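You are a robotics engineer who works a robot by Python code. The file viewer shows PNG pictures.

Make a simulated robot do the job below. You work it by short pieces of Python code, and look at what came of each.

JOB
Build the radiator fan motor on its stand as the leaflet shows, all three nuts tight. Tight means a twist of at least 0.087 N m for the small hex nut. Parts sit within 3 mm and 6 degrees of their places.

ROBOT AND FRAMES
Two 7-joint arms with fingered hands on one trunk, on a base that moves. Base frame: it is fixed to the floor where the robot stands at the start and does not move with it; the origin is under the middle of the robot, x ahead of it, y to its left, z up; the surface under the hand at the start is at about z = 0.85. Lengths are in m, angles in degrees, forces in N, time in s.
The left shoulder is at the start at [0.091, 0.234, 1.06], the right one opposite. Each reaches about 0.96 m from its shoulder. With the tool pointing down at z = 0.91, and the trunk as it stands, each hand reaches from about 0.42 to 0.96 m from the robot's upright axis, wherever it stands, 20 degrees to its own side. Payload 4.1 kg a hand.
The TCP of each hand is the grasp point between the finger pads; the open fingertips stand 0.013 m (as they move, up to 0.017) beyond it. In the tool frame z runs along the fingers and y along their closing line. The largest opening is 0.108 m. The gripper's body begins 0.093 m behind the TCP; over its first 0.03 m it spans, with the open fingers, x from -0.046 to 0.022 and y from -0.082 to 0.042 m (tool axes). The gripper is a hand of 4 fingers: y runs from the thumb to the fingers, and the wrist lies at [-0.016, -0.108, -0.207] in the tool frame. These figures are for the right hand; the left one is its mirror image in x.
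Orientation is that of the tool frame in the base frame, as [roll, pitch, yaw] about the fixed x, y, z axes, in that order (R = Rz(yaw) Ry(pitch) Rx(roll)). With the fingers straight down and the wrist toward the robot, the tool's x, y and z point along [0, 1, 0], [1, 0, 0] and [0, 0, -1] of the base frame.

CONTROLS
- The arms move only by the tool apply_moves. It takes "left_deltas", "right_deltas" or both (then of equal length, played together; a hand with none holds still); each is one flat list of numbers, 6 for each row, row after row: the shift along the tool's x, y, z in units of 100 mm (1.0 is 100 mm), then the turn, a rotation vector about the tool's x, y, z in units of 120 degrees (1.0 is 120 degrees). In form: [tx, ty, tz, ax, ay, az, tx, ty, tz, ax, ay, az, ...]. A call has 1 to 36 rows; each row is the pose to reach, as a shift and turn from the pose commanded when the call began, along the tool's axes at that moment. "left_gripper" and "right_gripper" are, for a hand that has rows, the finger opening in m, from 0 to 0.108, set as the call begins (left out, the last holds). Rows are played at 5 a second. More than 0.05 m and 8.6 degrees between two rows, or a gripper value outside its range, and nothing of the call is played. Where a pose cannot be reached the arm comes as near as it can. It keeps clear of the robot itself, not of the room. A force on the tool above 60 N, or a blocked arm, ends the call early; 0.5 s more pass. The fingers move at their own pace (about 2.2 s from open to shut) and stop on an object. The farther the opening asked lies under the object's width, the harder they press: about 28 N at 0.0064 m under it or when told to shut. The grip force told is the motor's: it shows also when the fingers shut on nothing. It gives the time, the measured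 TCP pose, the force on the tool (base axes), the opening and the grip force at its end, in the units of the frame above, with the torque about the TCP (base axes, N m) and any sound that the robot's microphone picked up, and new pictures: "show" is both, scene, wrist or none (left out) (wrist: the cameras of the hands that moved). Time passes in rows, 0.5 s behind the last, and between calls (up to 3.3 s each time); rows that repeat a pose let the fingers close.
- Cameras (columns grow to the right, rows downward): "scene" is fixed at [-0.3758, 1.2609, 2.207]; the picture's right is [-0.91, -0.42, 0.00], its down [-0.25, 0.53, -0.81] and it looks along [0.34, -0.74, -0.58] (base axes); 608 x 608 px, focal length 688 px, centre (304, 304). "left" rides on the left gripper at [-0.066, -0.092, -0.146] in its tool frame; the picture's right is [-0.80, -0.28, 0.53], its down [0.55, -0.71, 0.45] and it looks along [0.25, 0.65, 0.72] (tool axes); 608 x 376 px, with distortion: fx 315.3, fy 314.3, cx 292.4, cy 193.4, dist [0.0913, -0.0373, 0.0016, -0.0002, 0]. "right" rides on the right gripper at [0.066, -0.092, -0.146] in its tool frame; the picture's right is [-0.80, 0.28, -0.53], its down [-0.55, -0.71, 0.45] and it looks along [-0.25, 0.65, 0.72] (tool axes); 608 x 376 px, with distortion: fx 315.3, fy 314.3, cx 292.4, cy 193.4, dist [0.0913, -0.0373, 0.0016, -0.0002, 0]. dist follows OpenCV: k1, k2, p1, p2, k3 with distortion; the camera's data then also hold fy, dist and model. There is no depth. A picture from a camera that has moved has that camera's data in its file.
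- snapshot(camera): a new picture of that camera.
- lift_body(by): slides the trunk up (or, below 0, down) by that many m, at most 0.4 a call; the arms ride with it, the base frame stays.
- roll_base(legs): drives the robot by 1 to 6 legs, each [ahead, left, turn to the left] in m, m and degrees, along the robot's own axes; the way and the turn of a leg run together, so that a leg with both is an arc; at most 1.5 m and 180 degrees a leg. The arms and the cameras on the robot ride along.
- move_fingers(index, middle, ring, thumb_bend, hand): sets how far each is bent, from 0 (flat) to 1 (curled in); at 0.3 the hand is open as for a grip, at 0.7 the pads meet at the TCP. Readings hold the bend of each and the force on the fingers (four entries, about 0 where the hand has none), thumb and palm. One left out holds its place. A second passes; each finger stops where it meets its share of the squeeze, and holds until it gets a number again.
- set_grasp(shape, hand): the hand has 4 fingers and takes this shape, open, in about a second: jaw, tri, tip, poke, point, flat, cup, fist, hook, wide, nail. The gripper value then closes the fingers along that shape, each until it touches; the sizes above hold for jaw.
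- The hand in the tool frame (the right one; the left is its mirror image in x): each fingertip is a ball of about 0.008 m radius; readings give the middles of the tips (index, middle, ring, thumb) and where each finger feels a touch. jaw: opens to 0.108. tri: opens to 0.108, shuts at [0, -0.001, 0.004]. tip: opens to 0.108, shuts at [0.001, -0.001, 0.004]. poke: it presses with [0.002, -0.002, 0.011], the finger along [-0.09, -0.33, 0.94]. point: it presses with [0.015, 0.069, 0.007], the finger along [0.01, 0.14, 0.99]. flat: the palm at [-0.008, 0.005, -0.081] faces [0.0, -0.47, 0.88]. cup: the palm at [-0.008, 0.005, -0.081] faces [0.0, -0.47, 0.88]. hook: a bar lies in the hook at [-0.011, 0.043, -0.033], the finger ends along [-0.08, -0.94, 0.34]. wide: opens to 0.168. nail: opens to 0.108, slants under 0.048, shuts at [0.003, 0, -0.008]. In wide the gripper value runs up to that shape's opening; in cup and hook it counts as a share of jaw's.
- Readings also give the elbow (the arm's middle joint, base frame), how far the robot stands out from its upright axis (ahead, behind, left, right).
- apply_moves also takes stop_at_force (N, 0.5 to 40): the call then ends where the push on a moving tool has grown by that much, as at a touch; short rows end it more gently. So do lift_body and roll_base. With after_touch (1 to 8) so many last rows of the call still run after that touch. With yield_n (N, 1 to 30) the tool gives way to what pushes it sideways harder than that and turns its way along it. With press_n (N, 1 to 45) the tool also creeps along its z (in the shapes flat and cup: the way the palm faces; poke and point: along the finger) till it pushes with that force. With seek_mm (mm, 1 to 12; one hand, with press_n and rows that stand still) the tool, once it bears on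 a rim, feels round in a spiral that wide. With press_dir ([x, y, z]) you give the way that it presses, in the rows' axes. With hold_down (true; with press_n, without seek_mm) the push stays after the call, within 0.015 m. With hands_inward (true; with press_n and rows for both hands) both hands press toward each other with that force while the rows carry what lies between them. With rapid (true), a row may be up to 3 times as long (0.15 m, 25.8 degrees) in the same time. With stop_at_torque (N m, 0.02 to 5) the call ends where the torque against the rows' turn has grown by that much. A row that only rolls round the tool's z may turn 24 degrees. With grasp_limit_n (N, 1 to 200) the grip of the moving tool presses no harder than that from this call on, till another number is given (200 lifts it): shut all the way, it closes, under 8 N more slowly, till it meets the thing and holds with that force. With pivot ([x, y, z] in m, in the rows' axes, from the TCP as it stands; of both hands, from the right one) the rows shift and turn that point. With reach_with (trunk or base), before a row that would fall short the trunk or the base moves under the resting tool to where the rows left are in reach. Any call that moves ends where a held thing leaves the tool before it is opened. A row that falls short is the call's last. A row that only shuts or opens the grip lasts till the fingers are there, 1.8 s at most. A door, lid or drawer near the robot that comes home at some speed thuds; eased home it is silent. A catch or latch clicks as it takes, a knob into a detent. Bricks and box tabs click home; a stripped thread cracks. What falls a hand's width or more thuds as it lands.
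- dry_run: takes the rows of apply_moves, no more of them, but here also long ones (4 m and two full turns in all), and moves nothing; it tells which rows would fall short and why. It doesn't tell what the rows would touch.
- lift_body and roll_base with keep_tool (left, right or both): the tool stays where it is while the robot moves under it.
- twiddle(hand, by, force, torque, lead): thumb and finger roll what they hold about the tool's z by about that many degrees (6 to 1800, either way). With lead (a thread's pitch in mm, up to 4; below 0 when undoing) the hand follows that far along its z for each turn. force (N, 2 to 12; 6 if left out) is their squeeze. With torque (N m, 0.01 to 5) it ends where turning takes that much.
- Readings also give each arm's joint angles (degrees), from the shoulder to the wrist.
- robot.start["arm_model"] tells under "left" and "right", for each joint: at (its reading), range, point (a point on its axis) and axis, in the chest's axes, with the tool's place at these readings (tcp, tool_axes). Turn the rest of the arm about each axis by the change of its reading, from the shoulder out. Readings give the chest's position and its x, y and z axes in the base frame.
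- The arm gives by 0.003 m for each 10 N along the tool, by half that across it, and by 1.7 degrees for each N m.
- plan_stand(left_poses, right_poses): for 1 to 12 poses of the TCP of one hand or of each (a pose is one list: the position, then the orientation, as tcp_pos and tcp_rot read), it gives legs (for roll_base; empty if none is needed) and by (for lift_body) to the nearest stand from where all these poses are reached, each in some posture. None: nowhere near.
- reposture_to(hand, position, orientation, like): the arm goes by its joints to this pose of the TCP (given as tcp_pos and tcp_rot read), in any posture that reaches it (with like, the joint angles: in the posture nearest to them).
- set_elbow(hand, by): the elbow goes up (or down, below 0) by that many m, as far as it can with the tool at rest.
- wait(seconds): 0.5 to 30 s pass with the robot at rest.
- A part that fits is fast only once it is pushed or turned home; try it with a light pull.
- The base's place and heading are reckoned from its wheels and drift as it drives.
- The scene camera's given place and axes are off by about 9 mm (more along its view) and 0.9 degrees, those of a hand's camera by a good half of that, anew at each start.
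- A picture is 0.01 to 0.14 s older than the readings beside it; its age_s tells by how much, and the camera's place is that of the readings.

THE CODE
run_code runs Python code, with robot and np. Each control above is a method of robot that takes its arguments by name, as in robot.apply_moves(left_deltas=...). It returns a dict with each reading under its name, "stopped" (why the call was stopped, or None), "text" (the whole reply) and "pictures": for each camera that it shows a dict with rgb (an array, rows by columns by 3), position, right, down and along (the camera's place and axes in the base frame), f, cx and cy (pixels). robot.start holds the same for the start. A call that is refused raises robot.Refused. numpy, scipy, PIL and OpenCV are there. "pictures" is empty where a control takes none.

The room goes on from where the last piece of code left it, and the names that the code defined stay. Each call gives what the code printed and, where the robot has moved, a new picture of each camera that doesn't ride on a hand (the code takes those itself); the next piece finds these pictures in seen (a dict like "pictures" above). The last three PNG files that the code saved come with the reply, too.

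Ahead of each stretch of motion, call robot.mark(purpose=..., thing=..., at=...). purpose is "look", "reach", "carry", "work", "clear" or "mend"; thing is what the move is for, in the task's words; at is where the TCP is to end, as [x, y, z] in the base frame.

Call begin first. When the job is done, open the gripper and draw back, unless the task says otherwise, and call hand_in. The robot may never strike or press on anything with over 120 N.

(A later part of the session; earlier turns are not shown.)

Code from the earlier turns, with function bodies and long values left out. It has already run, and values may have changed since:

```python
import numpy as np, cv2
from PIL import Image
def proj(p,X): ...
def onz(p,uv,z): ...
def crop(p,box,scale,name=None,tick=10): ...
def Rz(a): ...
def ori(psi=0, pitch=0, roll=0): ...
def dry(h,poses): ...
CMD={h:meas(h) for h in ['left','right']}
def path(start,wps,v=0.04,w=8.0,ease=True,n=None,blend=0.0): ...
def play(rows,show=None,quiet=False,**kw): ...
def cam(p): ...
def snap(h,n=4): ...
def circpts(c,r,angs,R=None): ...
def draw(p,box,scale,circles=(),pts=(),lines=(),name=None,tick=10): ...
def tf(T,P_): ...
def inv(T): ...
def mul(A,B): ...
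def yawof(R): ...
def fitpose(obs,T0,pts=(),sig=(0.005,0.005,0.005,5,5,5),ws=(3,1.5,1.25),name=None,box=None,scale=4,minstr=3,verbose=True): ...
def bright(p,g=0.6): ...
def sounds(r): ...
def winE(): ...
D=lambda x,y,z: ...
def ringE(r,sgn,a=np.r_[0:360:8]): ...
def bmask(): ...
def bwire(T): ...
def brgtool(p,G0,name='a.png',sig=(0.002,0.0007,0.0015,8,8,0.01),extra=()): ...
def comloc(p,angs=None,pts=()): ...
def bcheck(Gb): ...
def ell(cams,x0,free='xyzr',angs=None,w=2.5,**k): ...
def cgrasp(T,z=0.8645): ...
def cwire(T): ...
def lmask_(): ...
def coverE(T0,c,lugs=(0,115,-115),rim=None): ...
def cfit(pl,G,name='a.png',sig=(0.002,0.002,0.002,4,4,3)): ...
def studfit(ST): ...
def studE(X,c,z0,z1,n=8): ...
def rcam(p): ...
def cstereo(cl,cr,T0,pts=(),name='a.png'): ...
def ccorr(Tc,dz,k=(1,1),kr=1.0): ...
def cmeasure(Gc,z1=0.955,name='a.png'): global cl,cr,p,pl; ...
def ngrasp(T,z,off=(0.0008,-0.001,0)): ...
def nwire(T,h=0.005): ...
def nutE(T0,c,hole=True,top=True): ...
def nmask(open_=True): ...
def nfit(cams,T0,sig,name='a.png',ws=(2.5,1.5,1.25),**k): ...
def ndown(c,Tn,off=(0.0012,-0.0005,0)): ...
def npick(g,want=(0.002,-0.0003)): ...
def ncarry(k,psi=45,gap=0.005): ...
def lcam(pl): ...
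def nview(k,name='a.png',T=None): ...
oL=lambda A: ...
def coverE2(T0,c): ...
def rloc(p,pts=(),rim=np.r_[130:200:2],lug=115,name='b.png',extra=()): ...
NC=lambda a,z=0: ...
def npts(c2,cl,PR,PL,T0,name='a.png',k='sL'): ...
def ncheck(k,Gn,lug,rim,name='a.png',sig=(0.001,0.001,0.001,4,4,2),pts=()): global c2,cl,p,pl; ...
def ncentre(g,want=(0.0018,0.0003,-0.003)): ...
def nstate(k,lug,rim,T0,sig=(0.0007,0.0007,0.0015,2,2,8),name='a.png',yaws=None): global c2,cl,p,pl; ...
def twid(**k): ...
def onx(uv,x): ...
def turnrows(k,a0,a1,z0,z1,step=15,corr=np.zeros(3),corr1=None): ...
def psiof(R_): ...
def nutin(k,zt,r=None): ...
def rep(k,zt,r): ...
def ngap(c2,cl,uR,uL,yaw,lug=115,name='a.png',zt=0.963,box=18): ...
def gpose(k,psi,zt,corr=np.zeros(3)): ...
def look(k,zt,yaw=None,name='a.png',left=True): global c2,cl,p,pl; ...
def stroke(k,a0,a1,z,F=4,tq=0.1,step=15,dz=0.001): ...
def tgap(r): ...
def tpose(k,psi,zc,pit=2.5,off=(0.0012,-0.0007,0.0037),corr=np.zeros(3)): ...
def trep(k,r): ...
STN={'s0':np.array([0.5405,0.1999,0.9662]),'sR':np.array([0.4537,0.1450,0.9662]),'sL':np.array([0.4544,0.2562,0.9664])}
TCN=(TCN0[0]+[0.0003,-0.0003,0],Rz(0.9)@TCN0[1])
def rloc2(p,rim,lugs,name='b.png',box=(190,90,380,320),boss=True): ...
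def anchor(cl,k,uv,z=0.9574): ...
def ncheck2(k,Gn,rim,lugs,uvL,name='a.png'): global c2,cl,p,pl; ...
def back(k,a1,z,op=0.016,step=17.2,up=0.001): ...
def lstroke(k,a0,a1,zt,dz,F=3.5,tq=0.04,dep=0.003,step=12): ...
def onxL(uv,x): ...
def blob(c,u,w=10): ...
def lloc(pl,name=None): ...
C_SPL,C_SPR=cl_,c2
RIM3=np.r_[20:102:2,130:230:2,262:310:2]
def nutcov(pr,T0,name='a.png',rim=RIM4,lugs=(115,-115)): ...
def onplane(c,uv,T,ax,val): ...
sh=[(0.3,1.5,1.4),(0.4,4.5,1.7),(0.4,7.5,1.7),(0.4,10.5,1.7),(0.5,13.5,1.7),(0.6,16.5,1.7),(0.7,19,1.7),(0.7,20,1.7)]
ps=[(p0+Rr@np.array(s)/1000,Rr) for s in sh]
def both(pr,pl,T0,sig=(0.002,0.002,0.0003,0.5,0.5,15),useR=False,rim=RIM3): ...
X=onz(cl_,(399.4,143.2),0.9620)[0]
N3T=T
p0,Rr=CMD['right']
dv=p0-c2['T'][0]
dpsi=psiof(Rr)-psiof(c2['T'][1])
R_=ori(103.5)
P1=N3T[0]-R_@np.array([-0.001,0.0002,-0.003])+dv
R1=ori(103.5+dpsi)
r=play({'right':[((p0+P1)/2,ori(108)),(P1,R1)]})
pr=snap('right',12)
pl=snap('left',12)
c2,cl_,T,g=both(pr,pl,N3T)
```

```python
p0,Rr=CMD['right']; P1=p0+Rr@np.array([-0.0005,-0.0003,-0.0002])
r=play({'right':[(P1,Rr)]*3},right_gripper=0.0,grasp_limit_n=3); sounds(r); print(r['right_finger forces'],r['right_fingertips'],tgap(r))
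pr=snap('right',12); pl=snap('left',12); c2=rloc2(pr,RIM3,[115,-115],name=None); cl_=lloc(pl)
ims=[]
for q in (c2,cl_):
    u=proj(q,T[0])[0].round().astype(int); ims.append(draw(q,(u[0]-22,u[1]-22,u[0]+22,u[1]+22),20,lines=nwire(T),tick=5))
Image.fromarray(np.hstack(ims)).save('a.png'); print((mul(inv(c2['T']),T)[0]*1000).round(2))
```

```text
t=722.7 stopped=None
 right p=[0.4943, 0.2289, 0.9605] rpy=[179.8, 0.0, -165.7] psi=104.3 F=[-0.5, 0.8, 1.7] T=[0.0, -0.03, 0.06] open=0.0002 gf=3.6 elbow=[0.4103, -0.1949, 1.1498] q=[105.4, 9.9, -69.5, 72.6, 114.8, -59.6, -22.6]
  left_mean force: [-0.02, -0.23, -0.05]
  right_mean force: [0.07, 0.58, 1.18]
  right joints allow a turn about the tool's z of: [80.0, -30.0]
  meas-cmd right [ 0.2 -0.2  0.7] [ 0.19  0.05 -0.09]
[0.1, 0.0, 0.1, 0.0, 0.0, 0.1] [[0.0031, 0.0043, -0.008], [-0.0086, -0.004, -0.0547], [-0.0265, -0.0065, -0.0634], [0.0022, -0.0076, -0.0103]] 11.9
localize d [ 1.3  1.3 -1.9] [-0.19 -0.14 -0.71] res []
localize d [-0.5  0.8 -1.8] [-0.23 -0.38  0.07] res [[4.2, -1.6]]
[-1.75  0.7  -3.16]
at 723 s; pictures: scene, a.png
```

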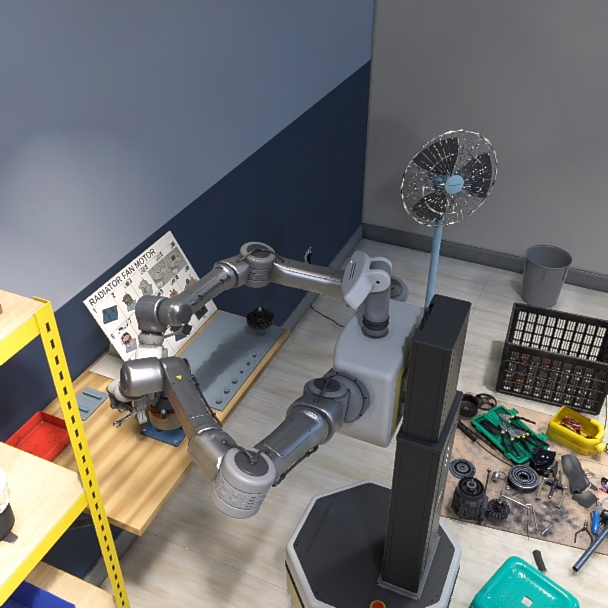

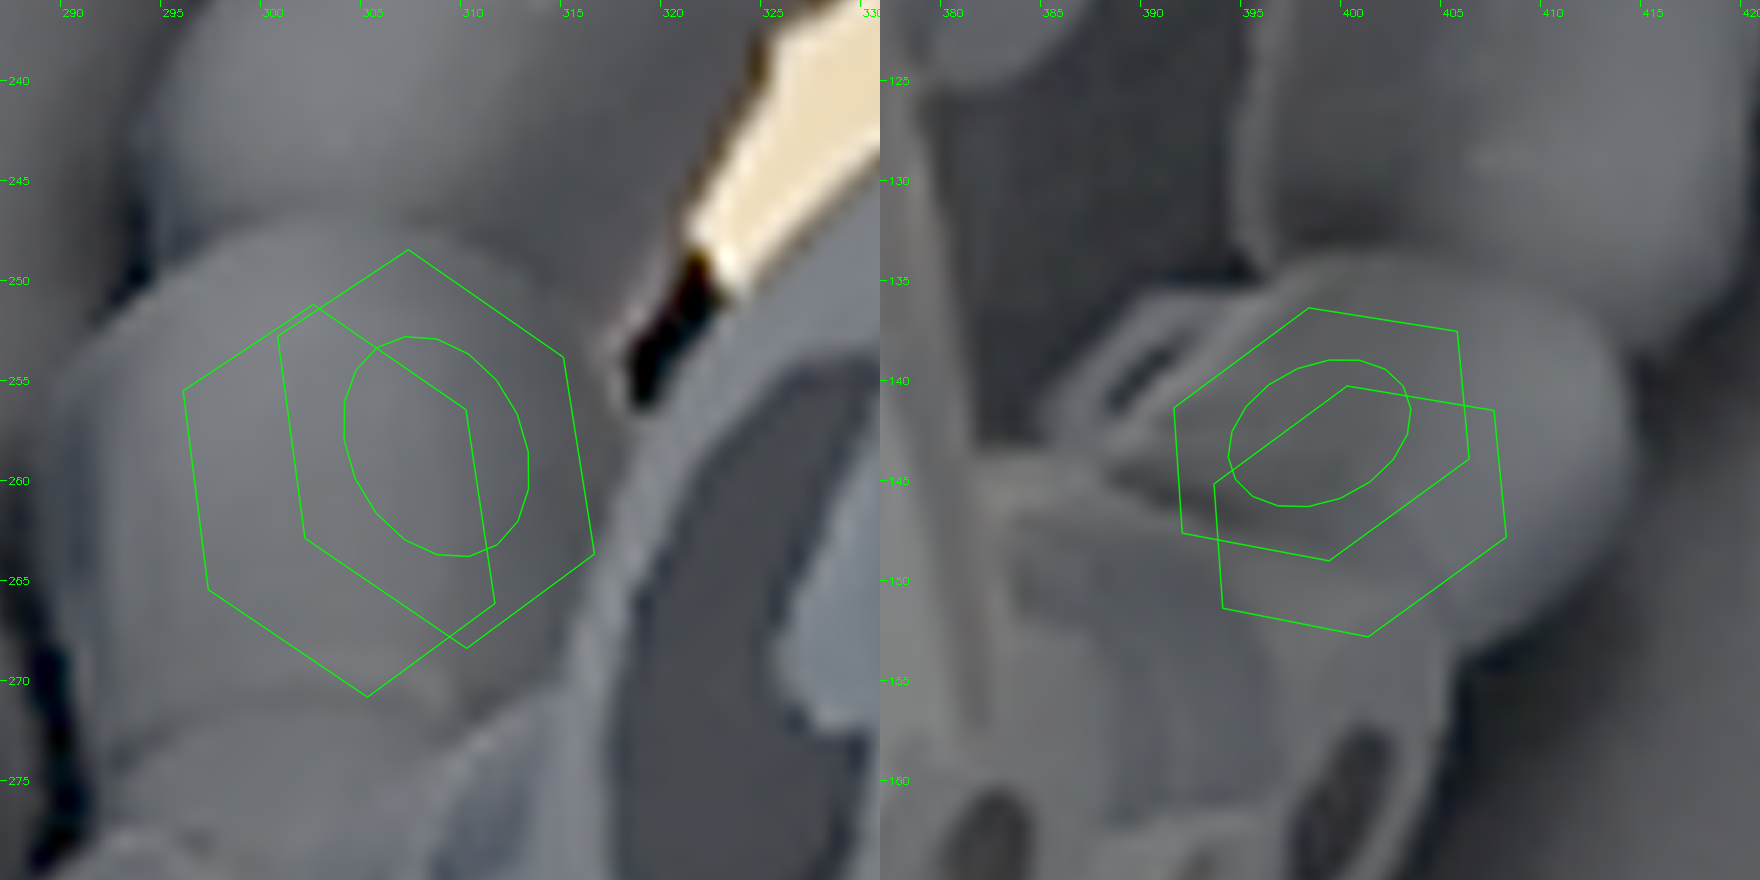

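```python
X=onz(cl_,(392.3,141.3),0.9620)[0]; print(X,tf(inv(c2['T']),X))
p0,Rr=CMD['right']; dv=p0-c2['T'][0]; dpsi=psiof(Rr)-psiof(c2['T'][1]); print(dv,dpsi)
R_=ori(102); P1=X-R_@np.array([0.0015,0.0002,-0.0023])+dv; R1=ori(102+dpsi)
robot.mark(purpose='mend',thing='third hex nut (slid out of the pinch)',at=[float(v) for v in P1])
r=play({'right':[(p0+[0,0,0.0007],Rr),(p0+[0,0,0.001],Rr),((p0+P1)/2+[0,0,0.0005],R1),(P1,R1)]},right_gripper=0.016); sounds(r); print(r['right_fingertips'])
pr=snap('right',12); pl=snap('left',12); c2,cl_,T,g=both(pr,pl,(X,Rz(42)),useR=True)
```

```text
[0.50275911 0.2322698  0.962     ] [[-0.00707948  0.00033855 -0.00316485]]
[-0.00185796 -0.00119161  0.00097528] 0.800526701946751
t=724.6 stopped=None
 right p=[0.5036, 0.2332, 0.9622] rpy=[179.9, -0.2, -167.2] psi=102.8 F=[0.3, -0.4, -0.1] T=[0.01, 0.0, 0.01] open=0.0157 gf=0.0 elbow=[0.408, -0.1915, 1.1497] q=[105.6, 9.0, -69.3, 70.2, 114.6, -60.0, -22.4]
  right joints allow a turn about the tool's z of: [70.0, -30.0]
  meas-cmd right [1.2 2.  1.5] [ 0.05  0.22 -0.  ]
[[0.0021, 0.0158, -0.0071], [-0.0099, -0.0042, -0.0509], [-0.0272, -0.0073, -0.0603], [0.0016, -0.0177, -0.0091]]
localize d [ 1.8  0.7 -0.9] [-0.54 -0.11 -0.43] res []
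localize d [-0.4  1.  -1.4] [-0.18 -0.24  0.08] res [[3.8, -1.9]]
pose [0.5032 0.233  0.9622] yaw 51.69 zaxis [-0.23 -0.1 ] n 92 med px 0.22 sd [0.06 0.05 0.08] [0.46 0.46 1.84]
nut top in tool [ 1.79  0.05 -1.38] yaw rel 9.3 tcp vis [0.505  0.2333 0.9608] boss in tool [ 31.3 -26.2   3.7]
at 725 s; pictures: scene, a.png
```

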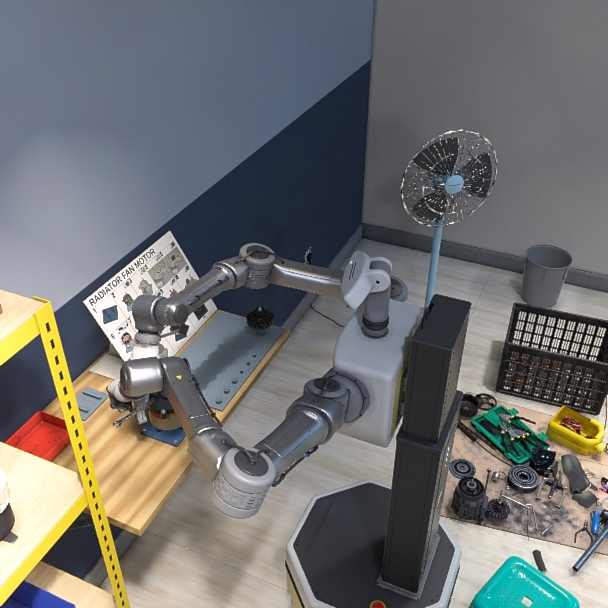

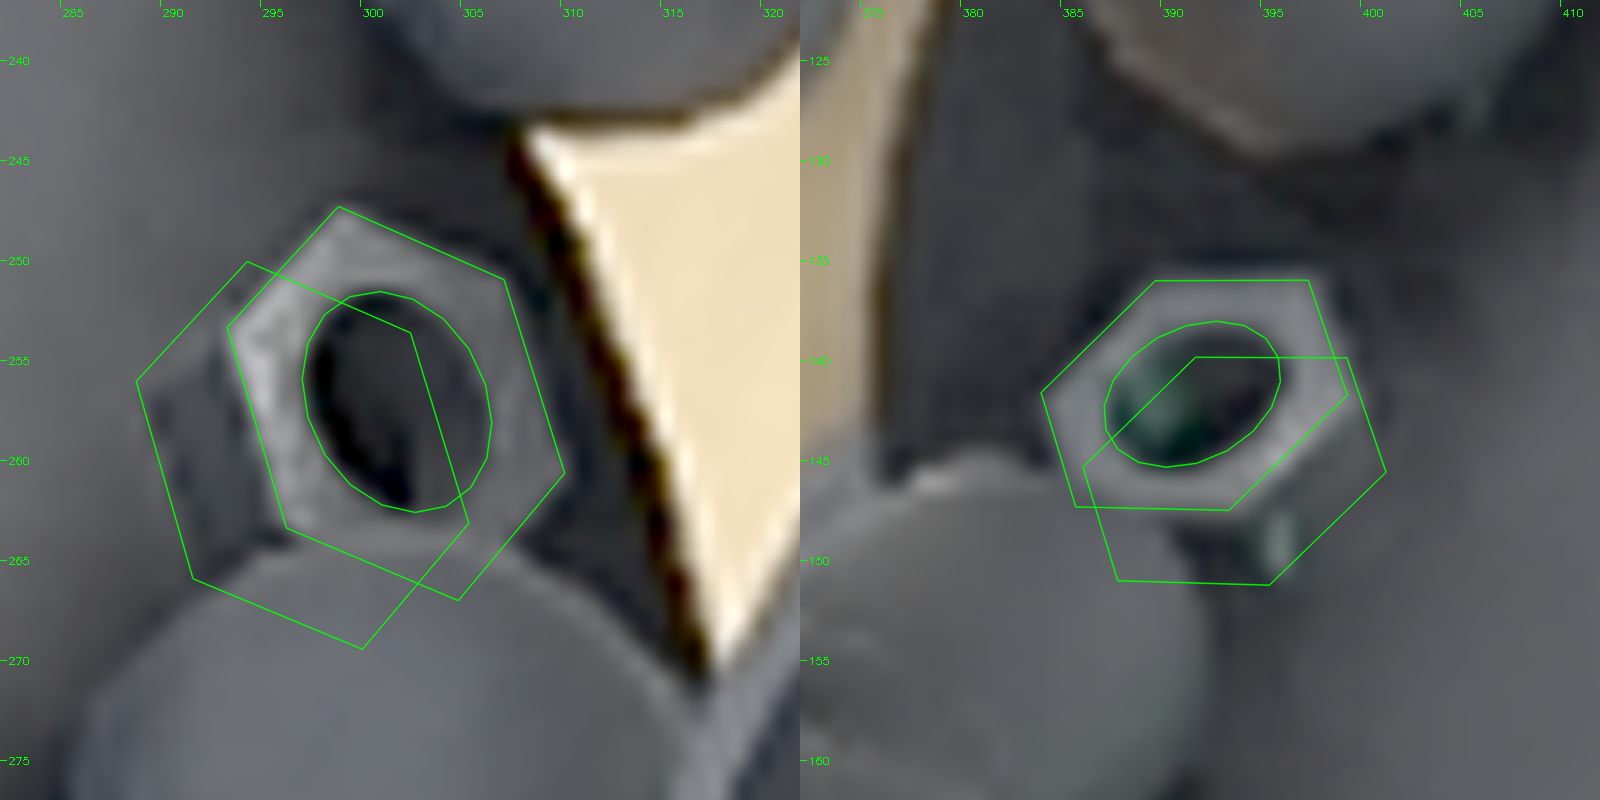

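```python
N3T=T; p0,Rr=CMD['right']; dv=p0-c2['T'][0]; dpsi=psiof(Rr)-psiof(c2['T'][1])
R_=ori(111.3); P1=N3T[0]-R_@np.array([0.0015,0.0003,-0.0026])+dv; R1=ori(111.3+dpsi)
r=play({'right':[((p0+P1)/2,ori(107)),(P1,R1)]}); sounds(r); print(r['right_fingertips'])
pr=snap('right',12); pl=snap('left',12); c2,cl_,T,g=both(pr,pl,N3T,useR=True)
```

```text
t=725.4 stopped=None
 right p=[0.5016, 0.2303, 0.9601] rpy=[179.7, 0.2, -158.2] psi=111.8 F=[0.8, 0.4, -0.2] T=[-0.02, 0.0, -0.02] open=0.0158 gf=0.1 elbow=[0.4047, -0.1763, 1.141] q=[105.1, 6.5, -66.3, 64.2, 118.5, -66.2, -35.0]
  right joints allow a turn about the tool's z of: [80.0, -20.0]
  meas-cmd right [-0.6 -0.8  0.6] [ 0.35 -0.07  0.07]
[[0.0021, 0.0158, -0.0071], [-0.0099, -0.0042, -0.0509], [-0.0272, -0.0073, -0.0603], [0.0016, -0.0177, -0.0091]]
localize d [ 2.   1.1 -1.7] [ 0.04  0.02 -0.66] res []
localize d [-0.4  0.8 -1.5] [-0.14 -0.24  0.07] res [[4.4, -2.5]]
pose [0.5033 0.2328 0.9619] yaw 53.02 zaxis [-0.41 -0.24] n 91 med px 0.18 sd [0.05 0.06 0.08] [0.45 0.47 1.86]
nut top in tool [ 0.58  0.86 -2.79] yaw rel 1.8 tcp vis [0.5041 0.2322 0.9591] boss in tool [ 33.8 -20.4   1.4]
at 725 s; pictures: scene, a.png
```

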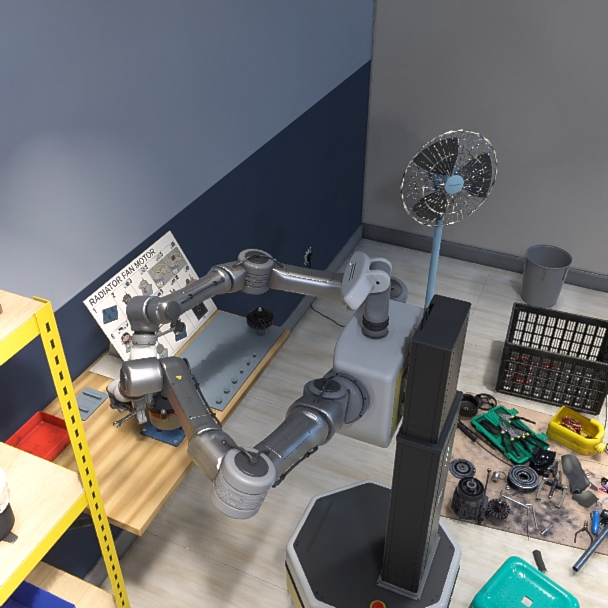

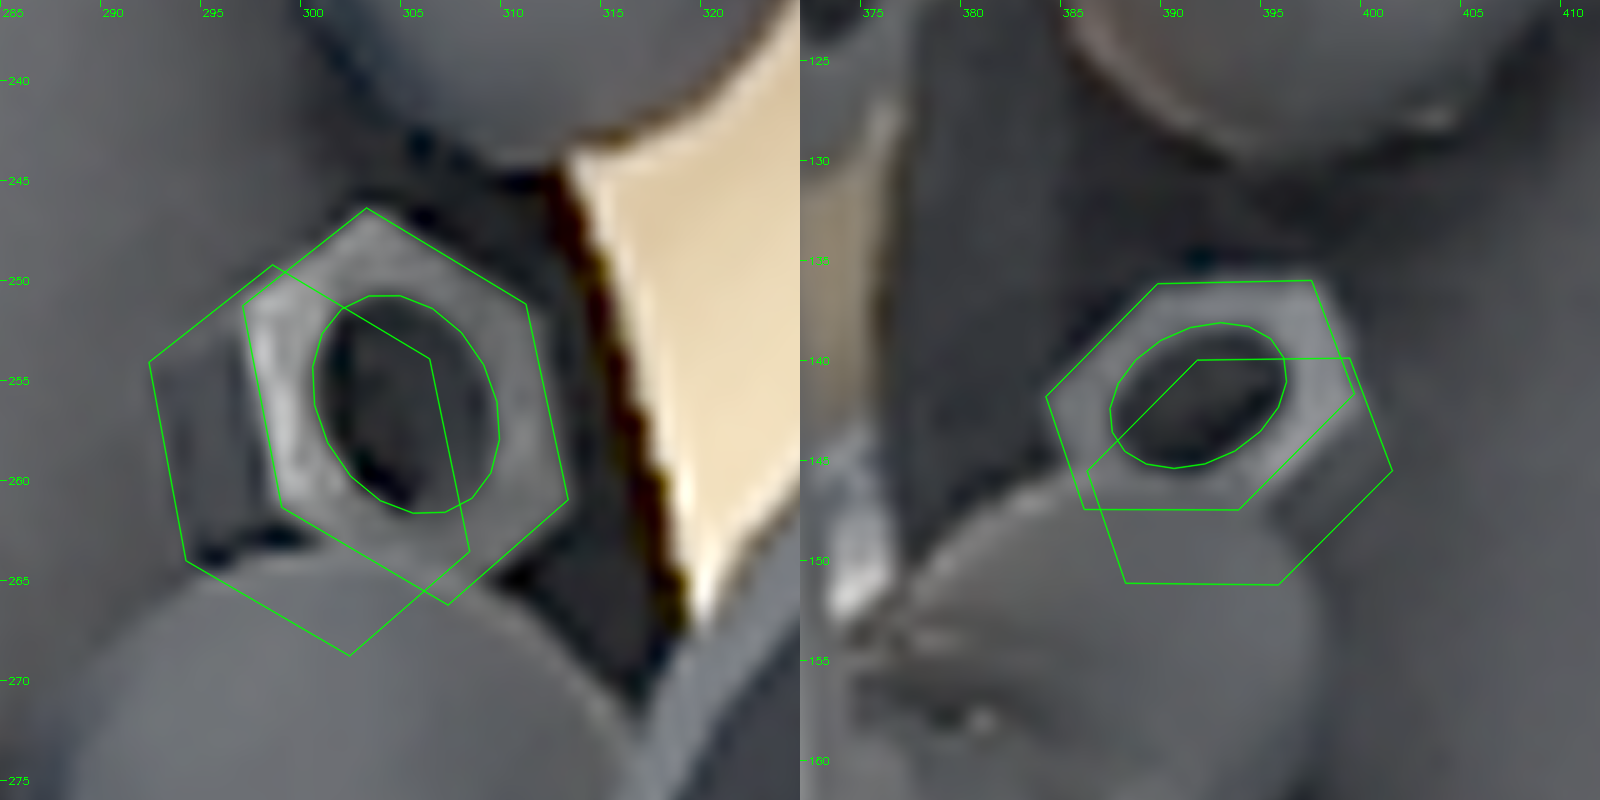

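```python
r=play({'right':[CMD['right']]*3},right_gripper=0.0,grasp_limit_n=2); sounds(r); print(r['right_finger forces'],r['right_fingertips'],tgap(r))
def peek(T):
    global pr,pl,c2,cl_
    pr=snap('right',12); pl=snap('left',12); c2=rloc2(pr,RIM3,[115,-115],name=None); cl_=lloc(pl); ims=[]
    for q in (c2,cl_):
        u=proj(q,T[0])[0].round().astype(int); ims.append(draw(q,(u[0]-22,u[1]-22,u[0]+22,u[1]+22),20,lines=nwire(T),tick=5))
    Image.fromarray(np.hstack(ims)).save('a.png'); print((mul(inv(c2['T']),T)[0]*1000).round(2))
peek(T)
```

```text
t=726.7 stopped=None
 right p=[0.5017, 0.2299, 0.9604] rpy=[179.6, 0.1, -158.2] psi=111.8 F=[0.1, -0.5, 1.3] T=[-0.03, -0.03, -0.04] open=0.0004 gf=1.5 elbow=[0.4047, -0.1763, 1.141] q=[105.1, 6.5, -66.3, 64.1, 118.5, -66.3, -34.8]
  left_mean force: [0.01, 0.08, -0.04]
  right_mean force: [-0.13, -0.05, 0.46]
  right_touch: [[-0.0012, 0.0051, 0.0002], None, None, [-0.0013, -0.0057, -0.0003]]
  right joints allow a turn about the tool's z of: [80.0, -20.0]
  meas-cmd right [-0.5 -1.2  0.9] [0.41 0.06 0.07]
[2.6, 0.0, 0.1, 0.0, 3.0, 0.0] [[0.003, 0.0098, -0.0066], [-0.0088, -0.0043, -0.0541], [-0.0278, -0.0066, -0.0632], [0.0015, -0.0099, -0.0086]] 19.700000000000003
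localize d [ 2.1  0.2 -0.9] [-0.07  0.05 -0.7 ] res []
localize d [-0.5  0.9 -1.4] [-0.17 -0.28  0.08] res [[3.8, -1.5]]
[ 0.38  2.1  -1.6 ]
at 727 s; pictures: scene, a.png
```

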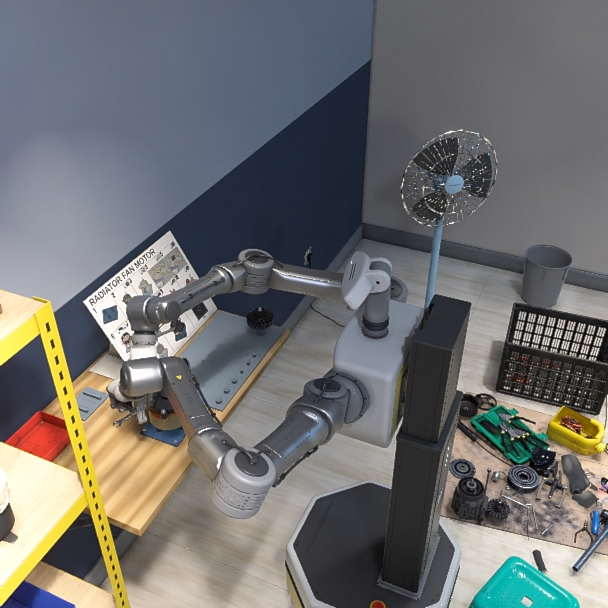

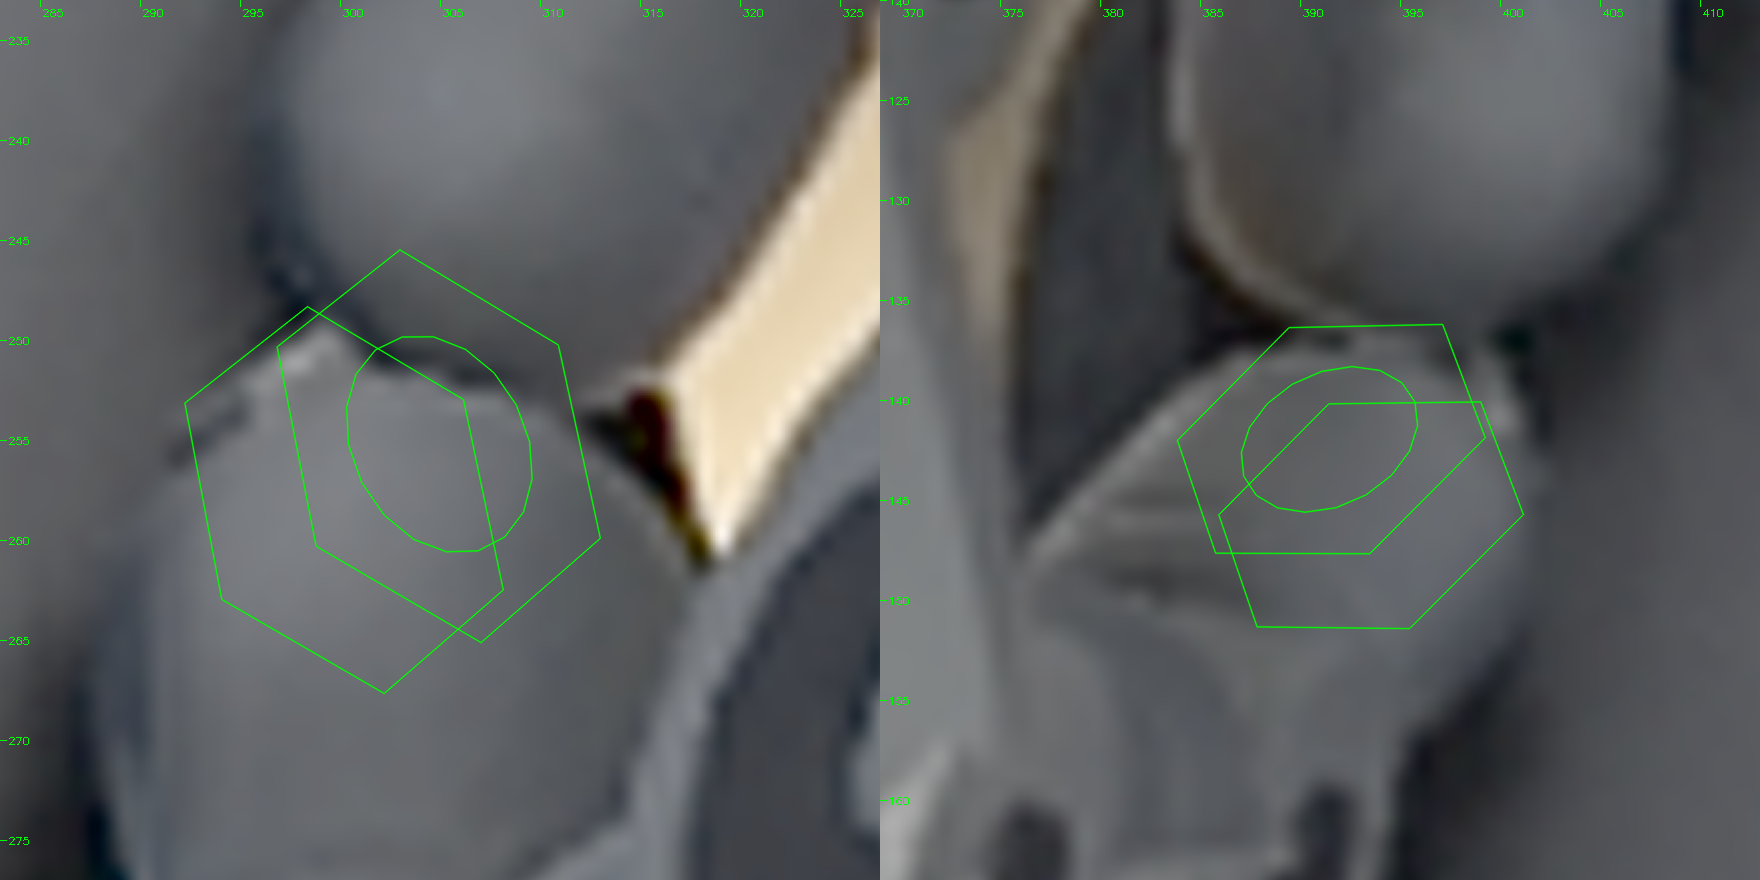

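```python
R_=ori(56); Ph=STN['s0']+[0,0,0.0078]-R_@np.array([0.0013,-0.0003,0])-np.array([0.0014,0.0005,-0.001])
p0,Rr=CMD['right']
ps=path((p0,Rr),[(p0+[0.001,-0.002,0.011],ori(108)),(np.array([0.521,0.208,0.9765]),ori(80)),(Ph,R_)],0.009,8.2,True,blend=0.5)
print(len(ps),dry('right',ps)[:60])
robot.mark(purpose='carry',thing='third hex nut',at=[0.540,0.200,0.965])
r=play({'right':ps}); sounds(r); print(r['right_finger forces'],r['right_fingertips'],tgap(r))
pr=snap('right',12); pl=snap('left',12); RIM5=np.r_[20:102:2,130:230:2,262:340:2]
c2=rloc2(pr,RIM5,[115,-115],name='b.png',box=(90,110,340,376)); cl_=lloc(pl)
Tn=(tf(c2['T'],np.array([0.0013,-0.0003,-0.002]))[0],Rz(psiof(c2['T'][1]))); ims=[]
for q in (c2,cl_):
    u=proj(q,Tn[0])[0].round().astype(int); ims.append(draw(q,(u[0]-22,u[1]-18,u[0]+22,u[1]+30),20,lines=nwire(Tn),circles=[tuple(STN['s0'])+(0.0025,)],tick=5))
Image.fromarray(np.hstack(ims)).save('a.png'); print(Tn[0],STN['s0'])
```

```text
9 every row is in reach
right fingertips at the last pose, as 
t=729.0 stopped=None
 right p=[0.5396, 0.1998, 0.9744] rpy=[179.5, 0.0, 146.0] psi=56.0 F=[0.6, 0.0, -0.5] T=[-0.01, -0.02, 0.02] open=0.0 gf=2.4 elbow=[0.3816, -0.2225, 1.2471] q=[120.4, 18.6, -94.0, 89.4, 93.4, -40.1, 46.8]
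  right_touch: [[-0.002, 0.005, -0.0007], None, None, [-0.0022, -0.005, -0.0012]]
  right joints allow a turn about the tool's z of: [40.0, -70.0]
  meas-cmd right [-0.1  0.7 -0.6] [ 0.41 -0.28 -0.  ]
[2.4, 0.0, 0.1, 0.1, 2.3, 0.0] [[0.003, 0.0098, -0.0066], [-0.0099, -0.0041, -0.0553], [-0.0271, -0.007, -0.0643], [0.0015, -0.0099, -0.0086]] 19.700000000000003
localize d [ 0.6  0.9 -0.8] [-0.27 -0.35 -0.48] res []
localize d [-0.4  0.9 -1.6] [-0.22 -0.26  0.08] res [[3.8, -1.8]]
[0.53895416 0.20096595 0.97672312] [0.53986257 0.20004833 0.9662    ]
at 729 s; pictures: scene, b.png, a.png
```

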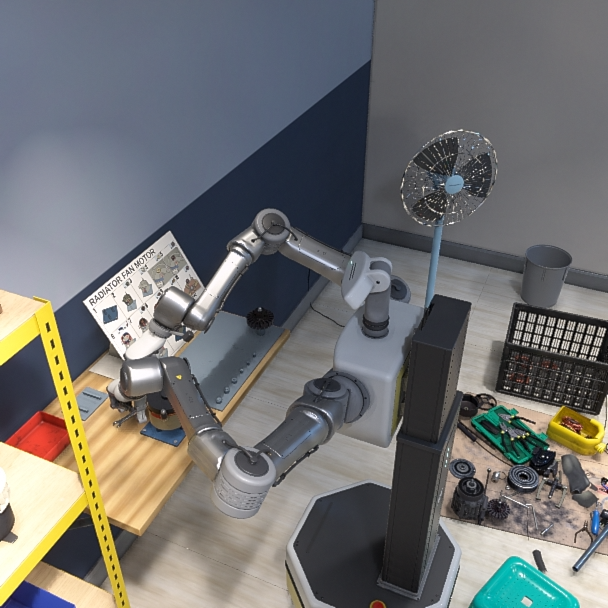

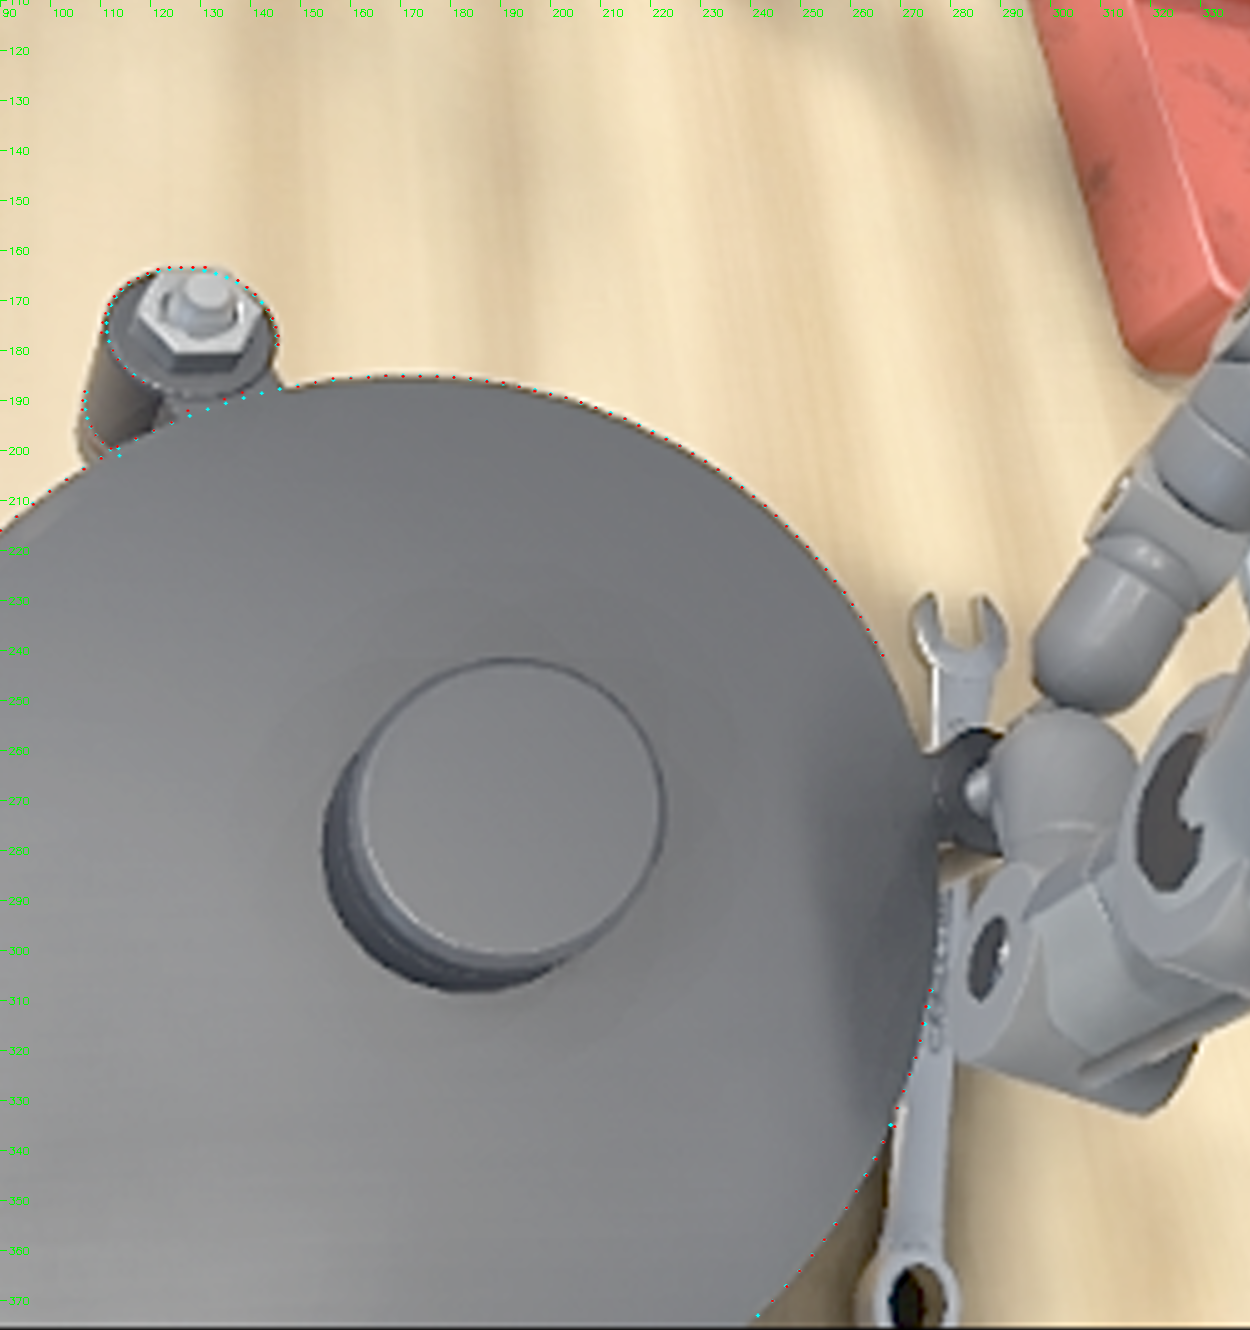

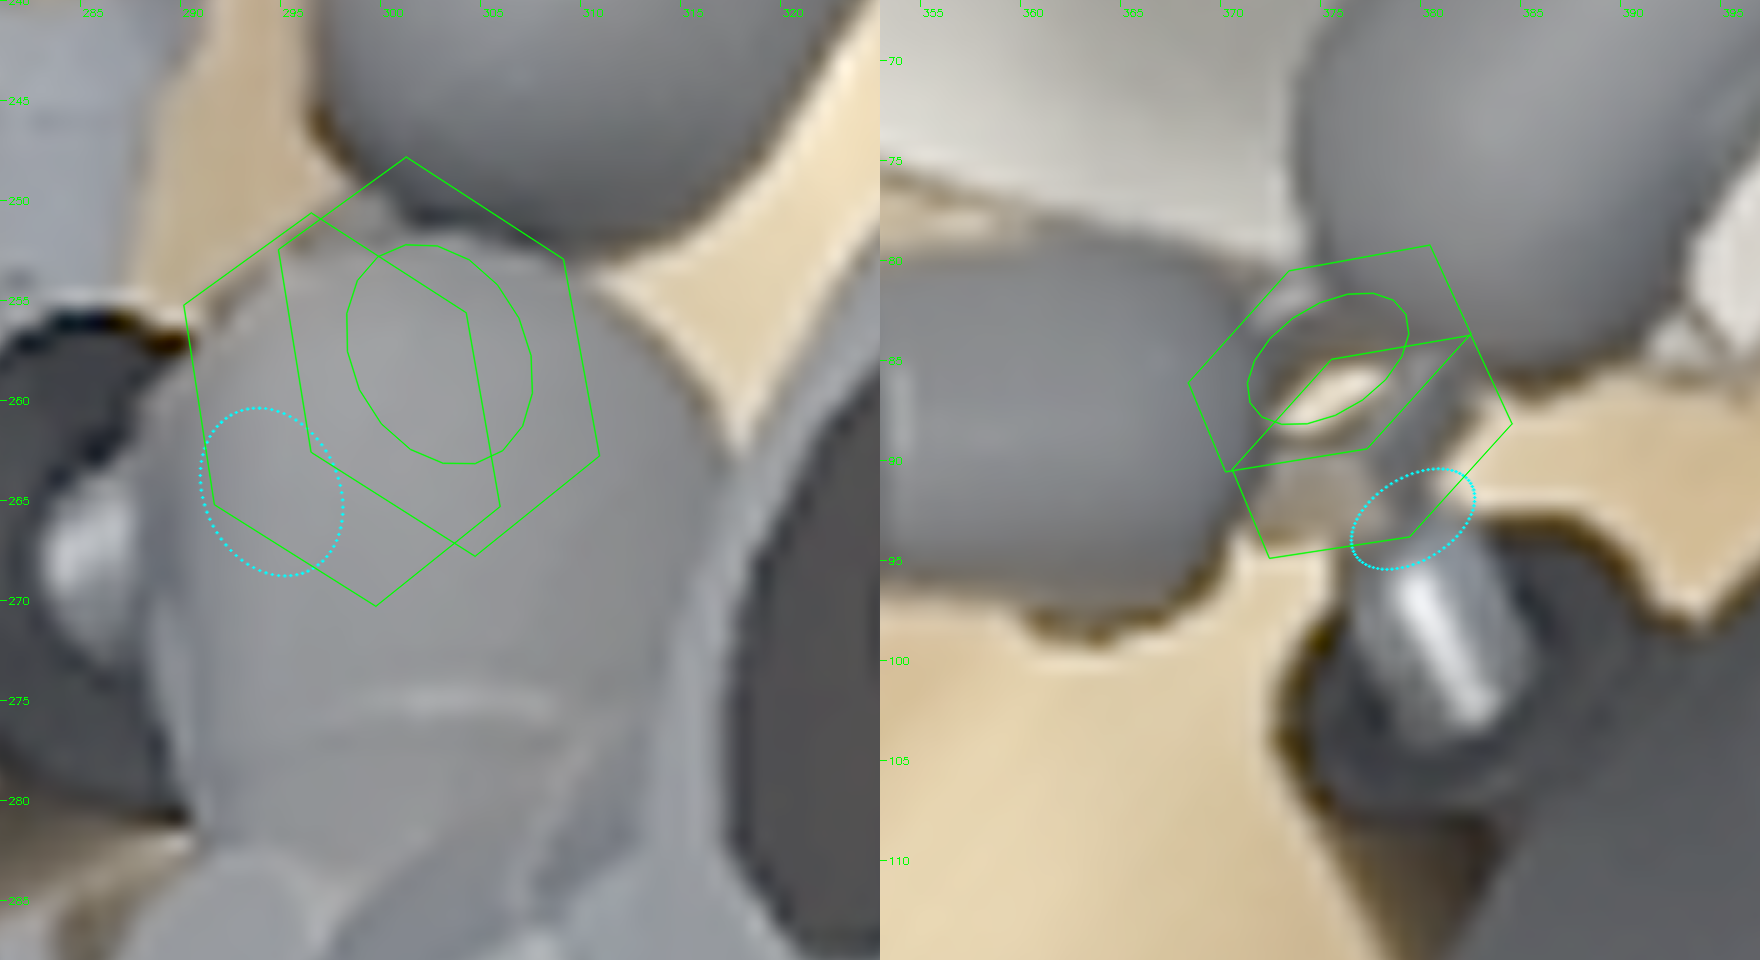

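```python
pl=snap('left',24); pr=snap('right',24); c2=rloc2(pr,RIM5,[115,-115],name=None); cl_=lloc(pl)
def stretch(im,lo=1,hi=99):
    a,b=np.percentile(im,[lo,hi]); return np.clip((im.astype(float)-a)/(b-a)*255,0,255).astype(np.uint8)
A=crop(c2,(284,240,314,270),30,None,tick=5); B=crop(cl_,(363,74,393,104),30,None,tick=5)
Image.fromarray(np.hstack([stretch(A),stretch(B)])).save('a.png')
```

```text
localize d [ 0.6  0.9 -0.8] [-0.28 -0.34 -0.48] res []
localize d [-0.4  0.9 -1.5] [-0.21 -0.26  0.08] res [[3.8, -1.8]]
at 729 s; pictures: a.png
```

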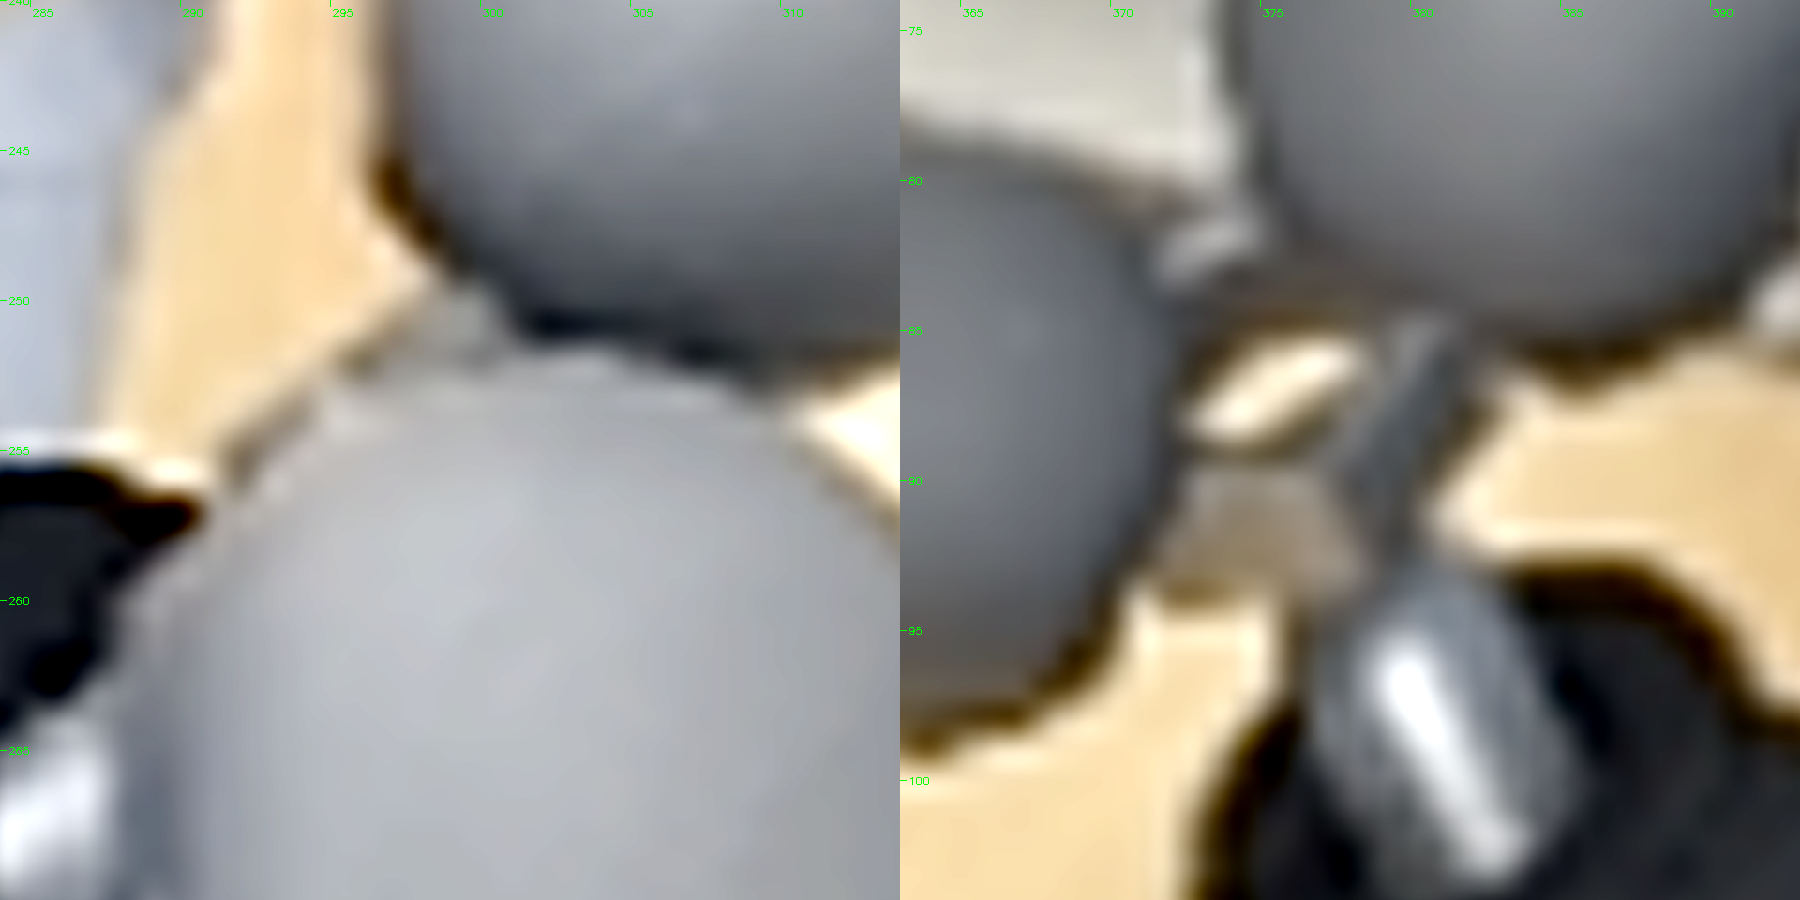

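```python
def studlines(k,r=0.003):
    a=np.r_[0:361:15]; s=STN[k]
    return [circpts((s[0],s[1],0.9574),r,a),circpts((s[0],s[1],0.9655),r,a),circpts((s[0],s[1],s[2]),0.0022,a)]
L0=tf(TCN,oL(0))[0]; print(L0)
def showstud(cs,k='s0',T=None,name='a.png',w=18):
    ims=[]
    for q in cs:
        u=proj(q,STN[k])[0].round().astype(int)
        ims.append(draw(q,(u[0]-w,u[1]-w,u[0]+w,u[1]+w),int(450/w),lines=studlines(k)+(nwire(T) if T else []),circles=[(L0[0],L0[1],0.9574,0.0077)],tick=5))
    Image.fromarray(np.hstack(ims)).save(name)
pts=[(cl_,NC(90),(376.8,89.8)),(cl_,NC(90,-0.0048),(379.0,93.6)),(cl_,NC(30,-0.0048),(371.3,94.1)),(cl_,NC(150,-0.0048),(383.0,86.8)),(cl_,np.array([0,0,-0.0024]),(375.5,87.0)),(c2,NC(90),(294.8,253.0)),(c2,NC(90,-0.0048),(291.4,255.8))]
T=fitpose([],Tn,pts=pts,sig=(0.002,0.002,0.002,15,15,8)); print([(proj(q,tf(T,X))[0]-uv).round(1).tolist() for q,X,uv in pts])
g=mul(inv(c2['T']),T); print('top in tool',(g[0]*1000).round(2),'normal in tool',np.degrees(g[1][:2,2]).round(1),'bottom-tip',((tf(T,np.array([0,0,-0.0048]))[0]-STN['s0'])*1000).round(2))
showstud([c2,cl_],T=T)
showstud([C_SPR,C_SPL],name='b.png',w=12)
```

```text
[0.54067353 0.2000713  0.95769829]
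pose [0.5393 0.2015 0.9772] yaw 59.56 zaxis [-8.88  5.07] n 14 med px 0.36 sd [0.19 0.16 0.22] [1.78 1.85 1.84]
[[0.4, 0.0], [-0.2, -0.3], [0.4, 0.3], [0.2, 0.6], [-0.3, -0.3], [0.1, -0.3], [0.3, 0.2]]
top in tool [ 1.29  0.3  -2.49] normal in tool [ 9.8 -0.4] bottom-tip [0.19 0.99 6.29]
at 729 s; pictures: a.png, b.png
```

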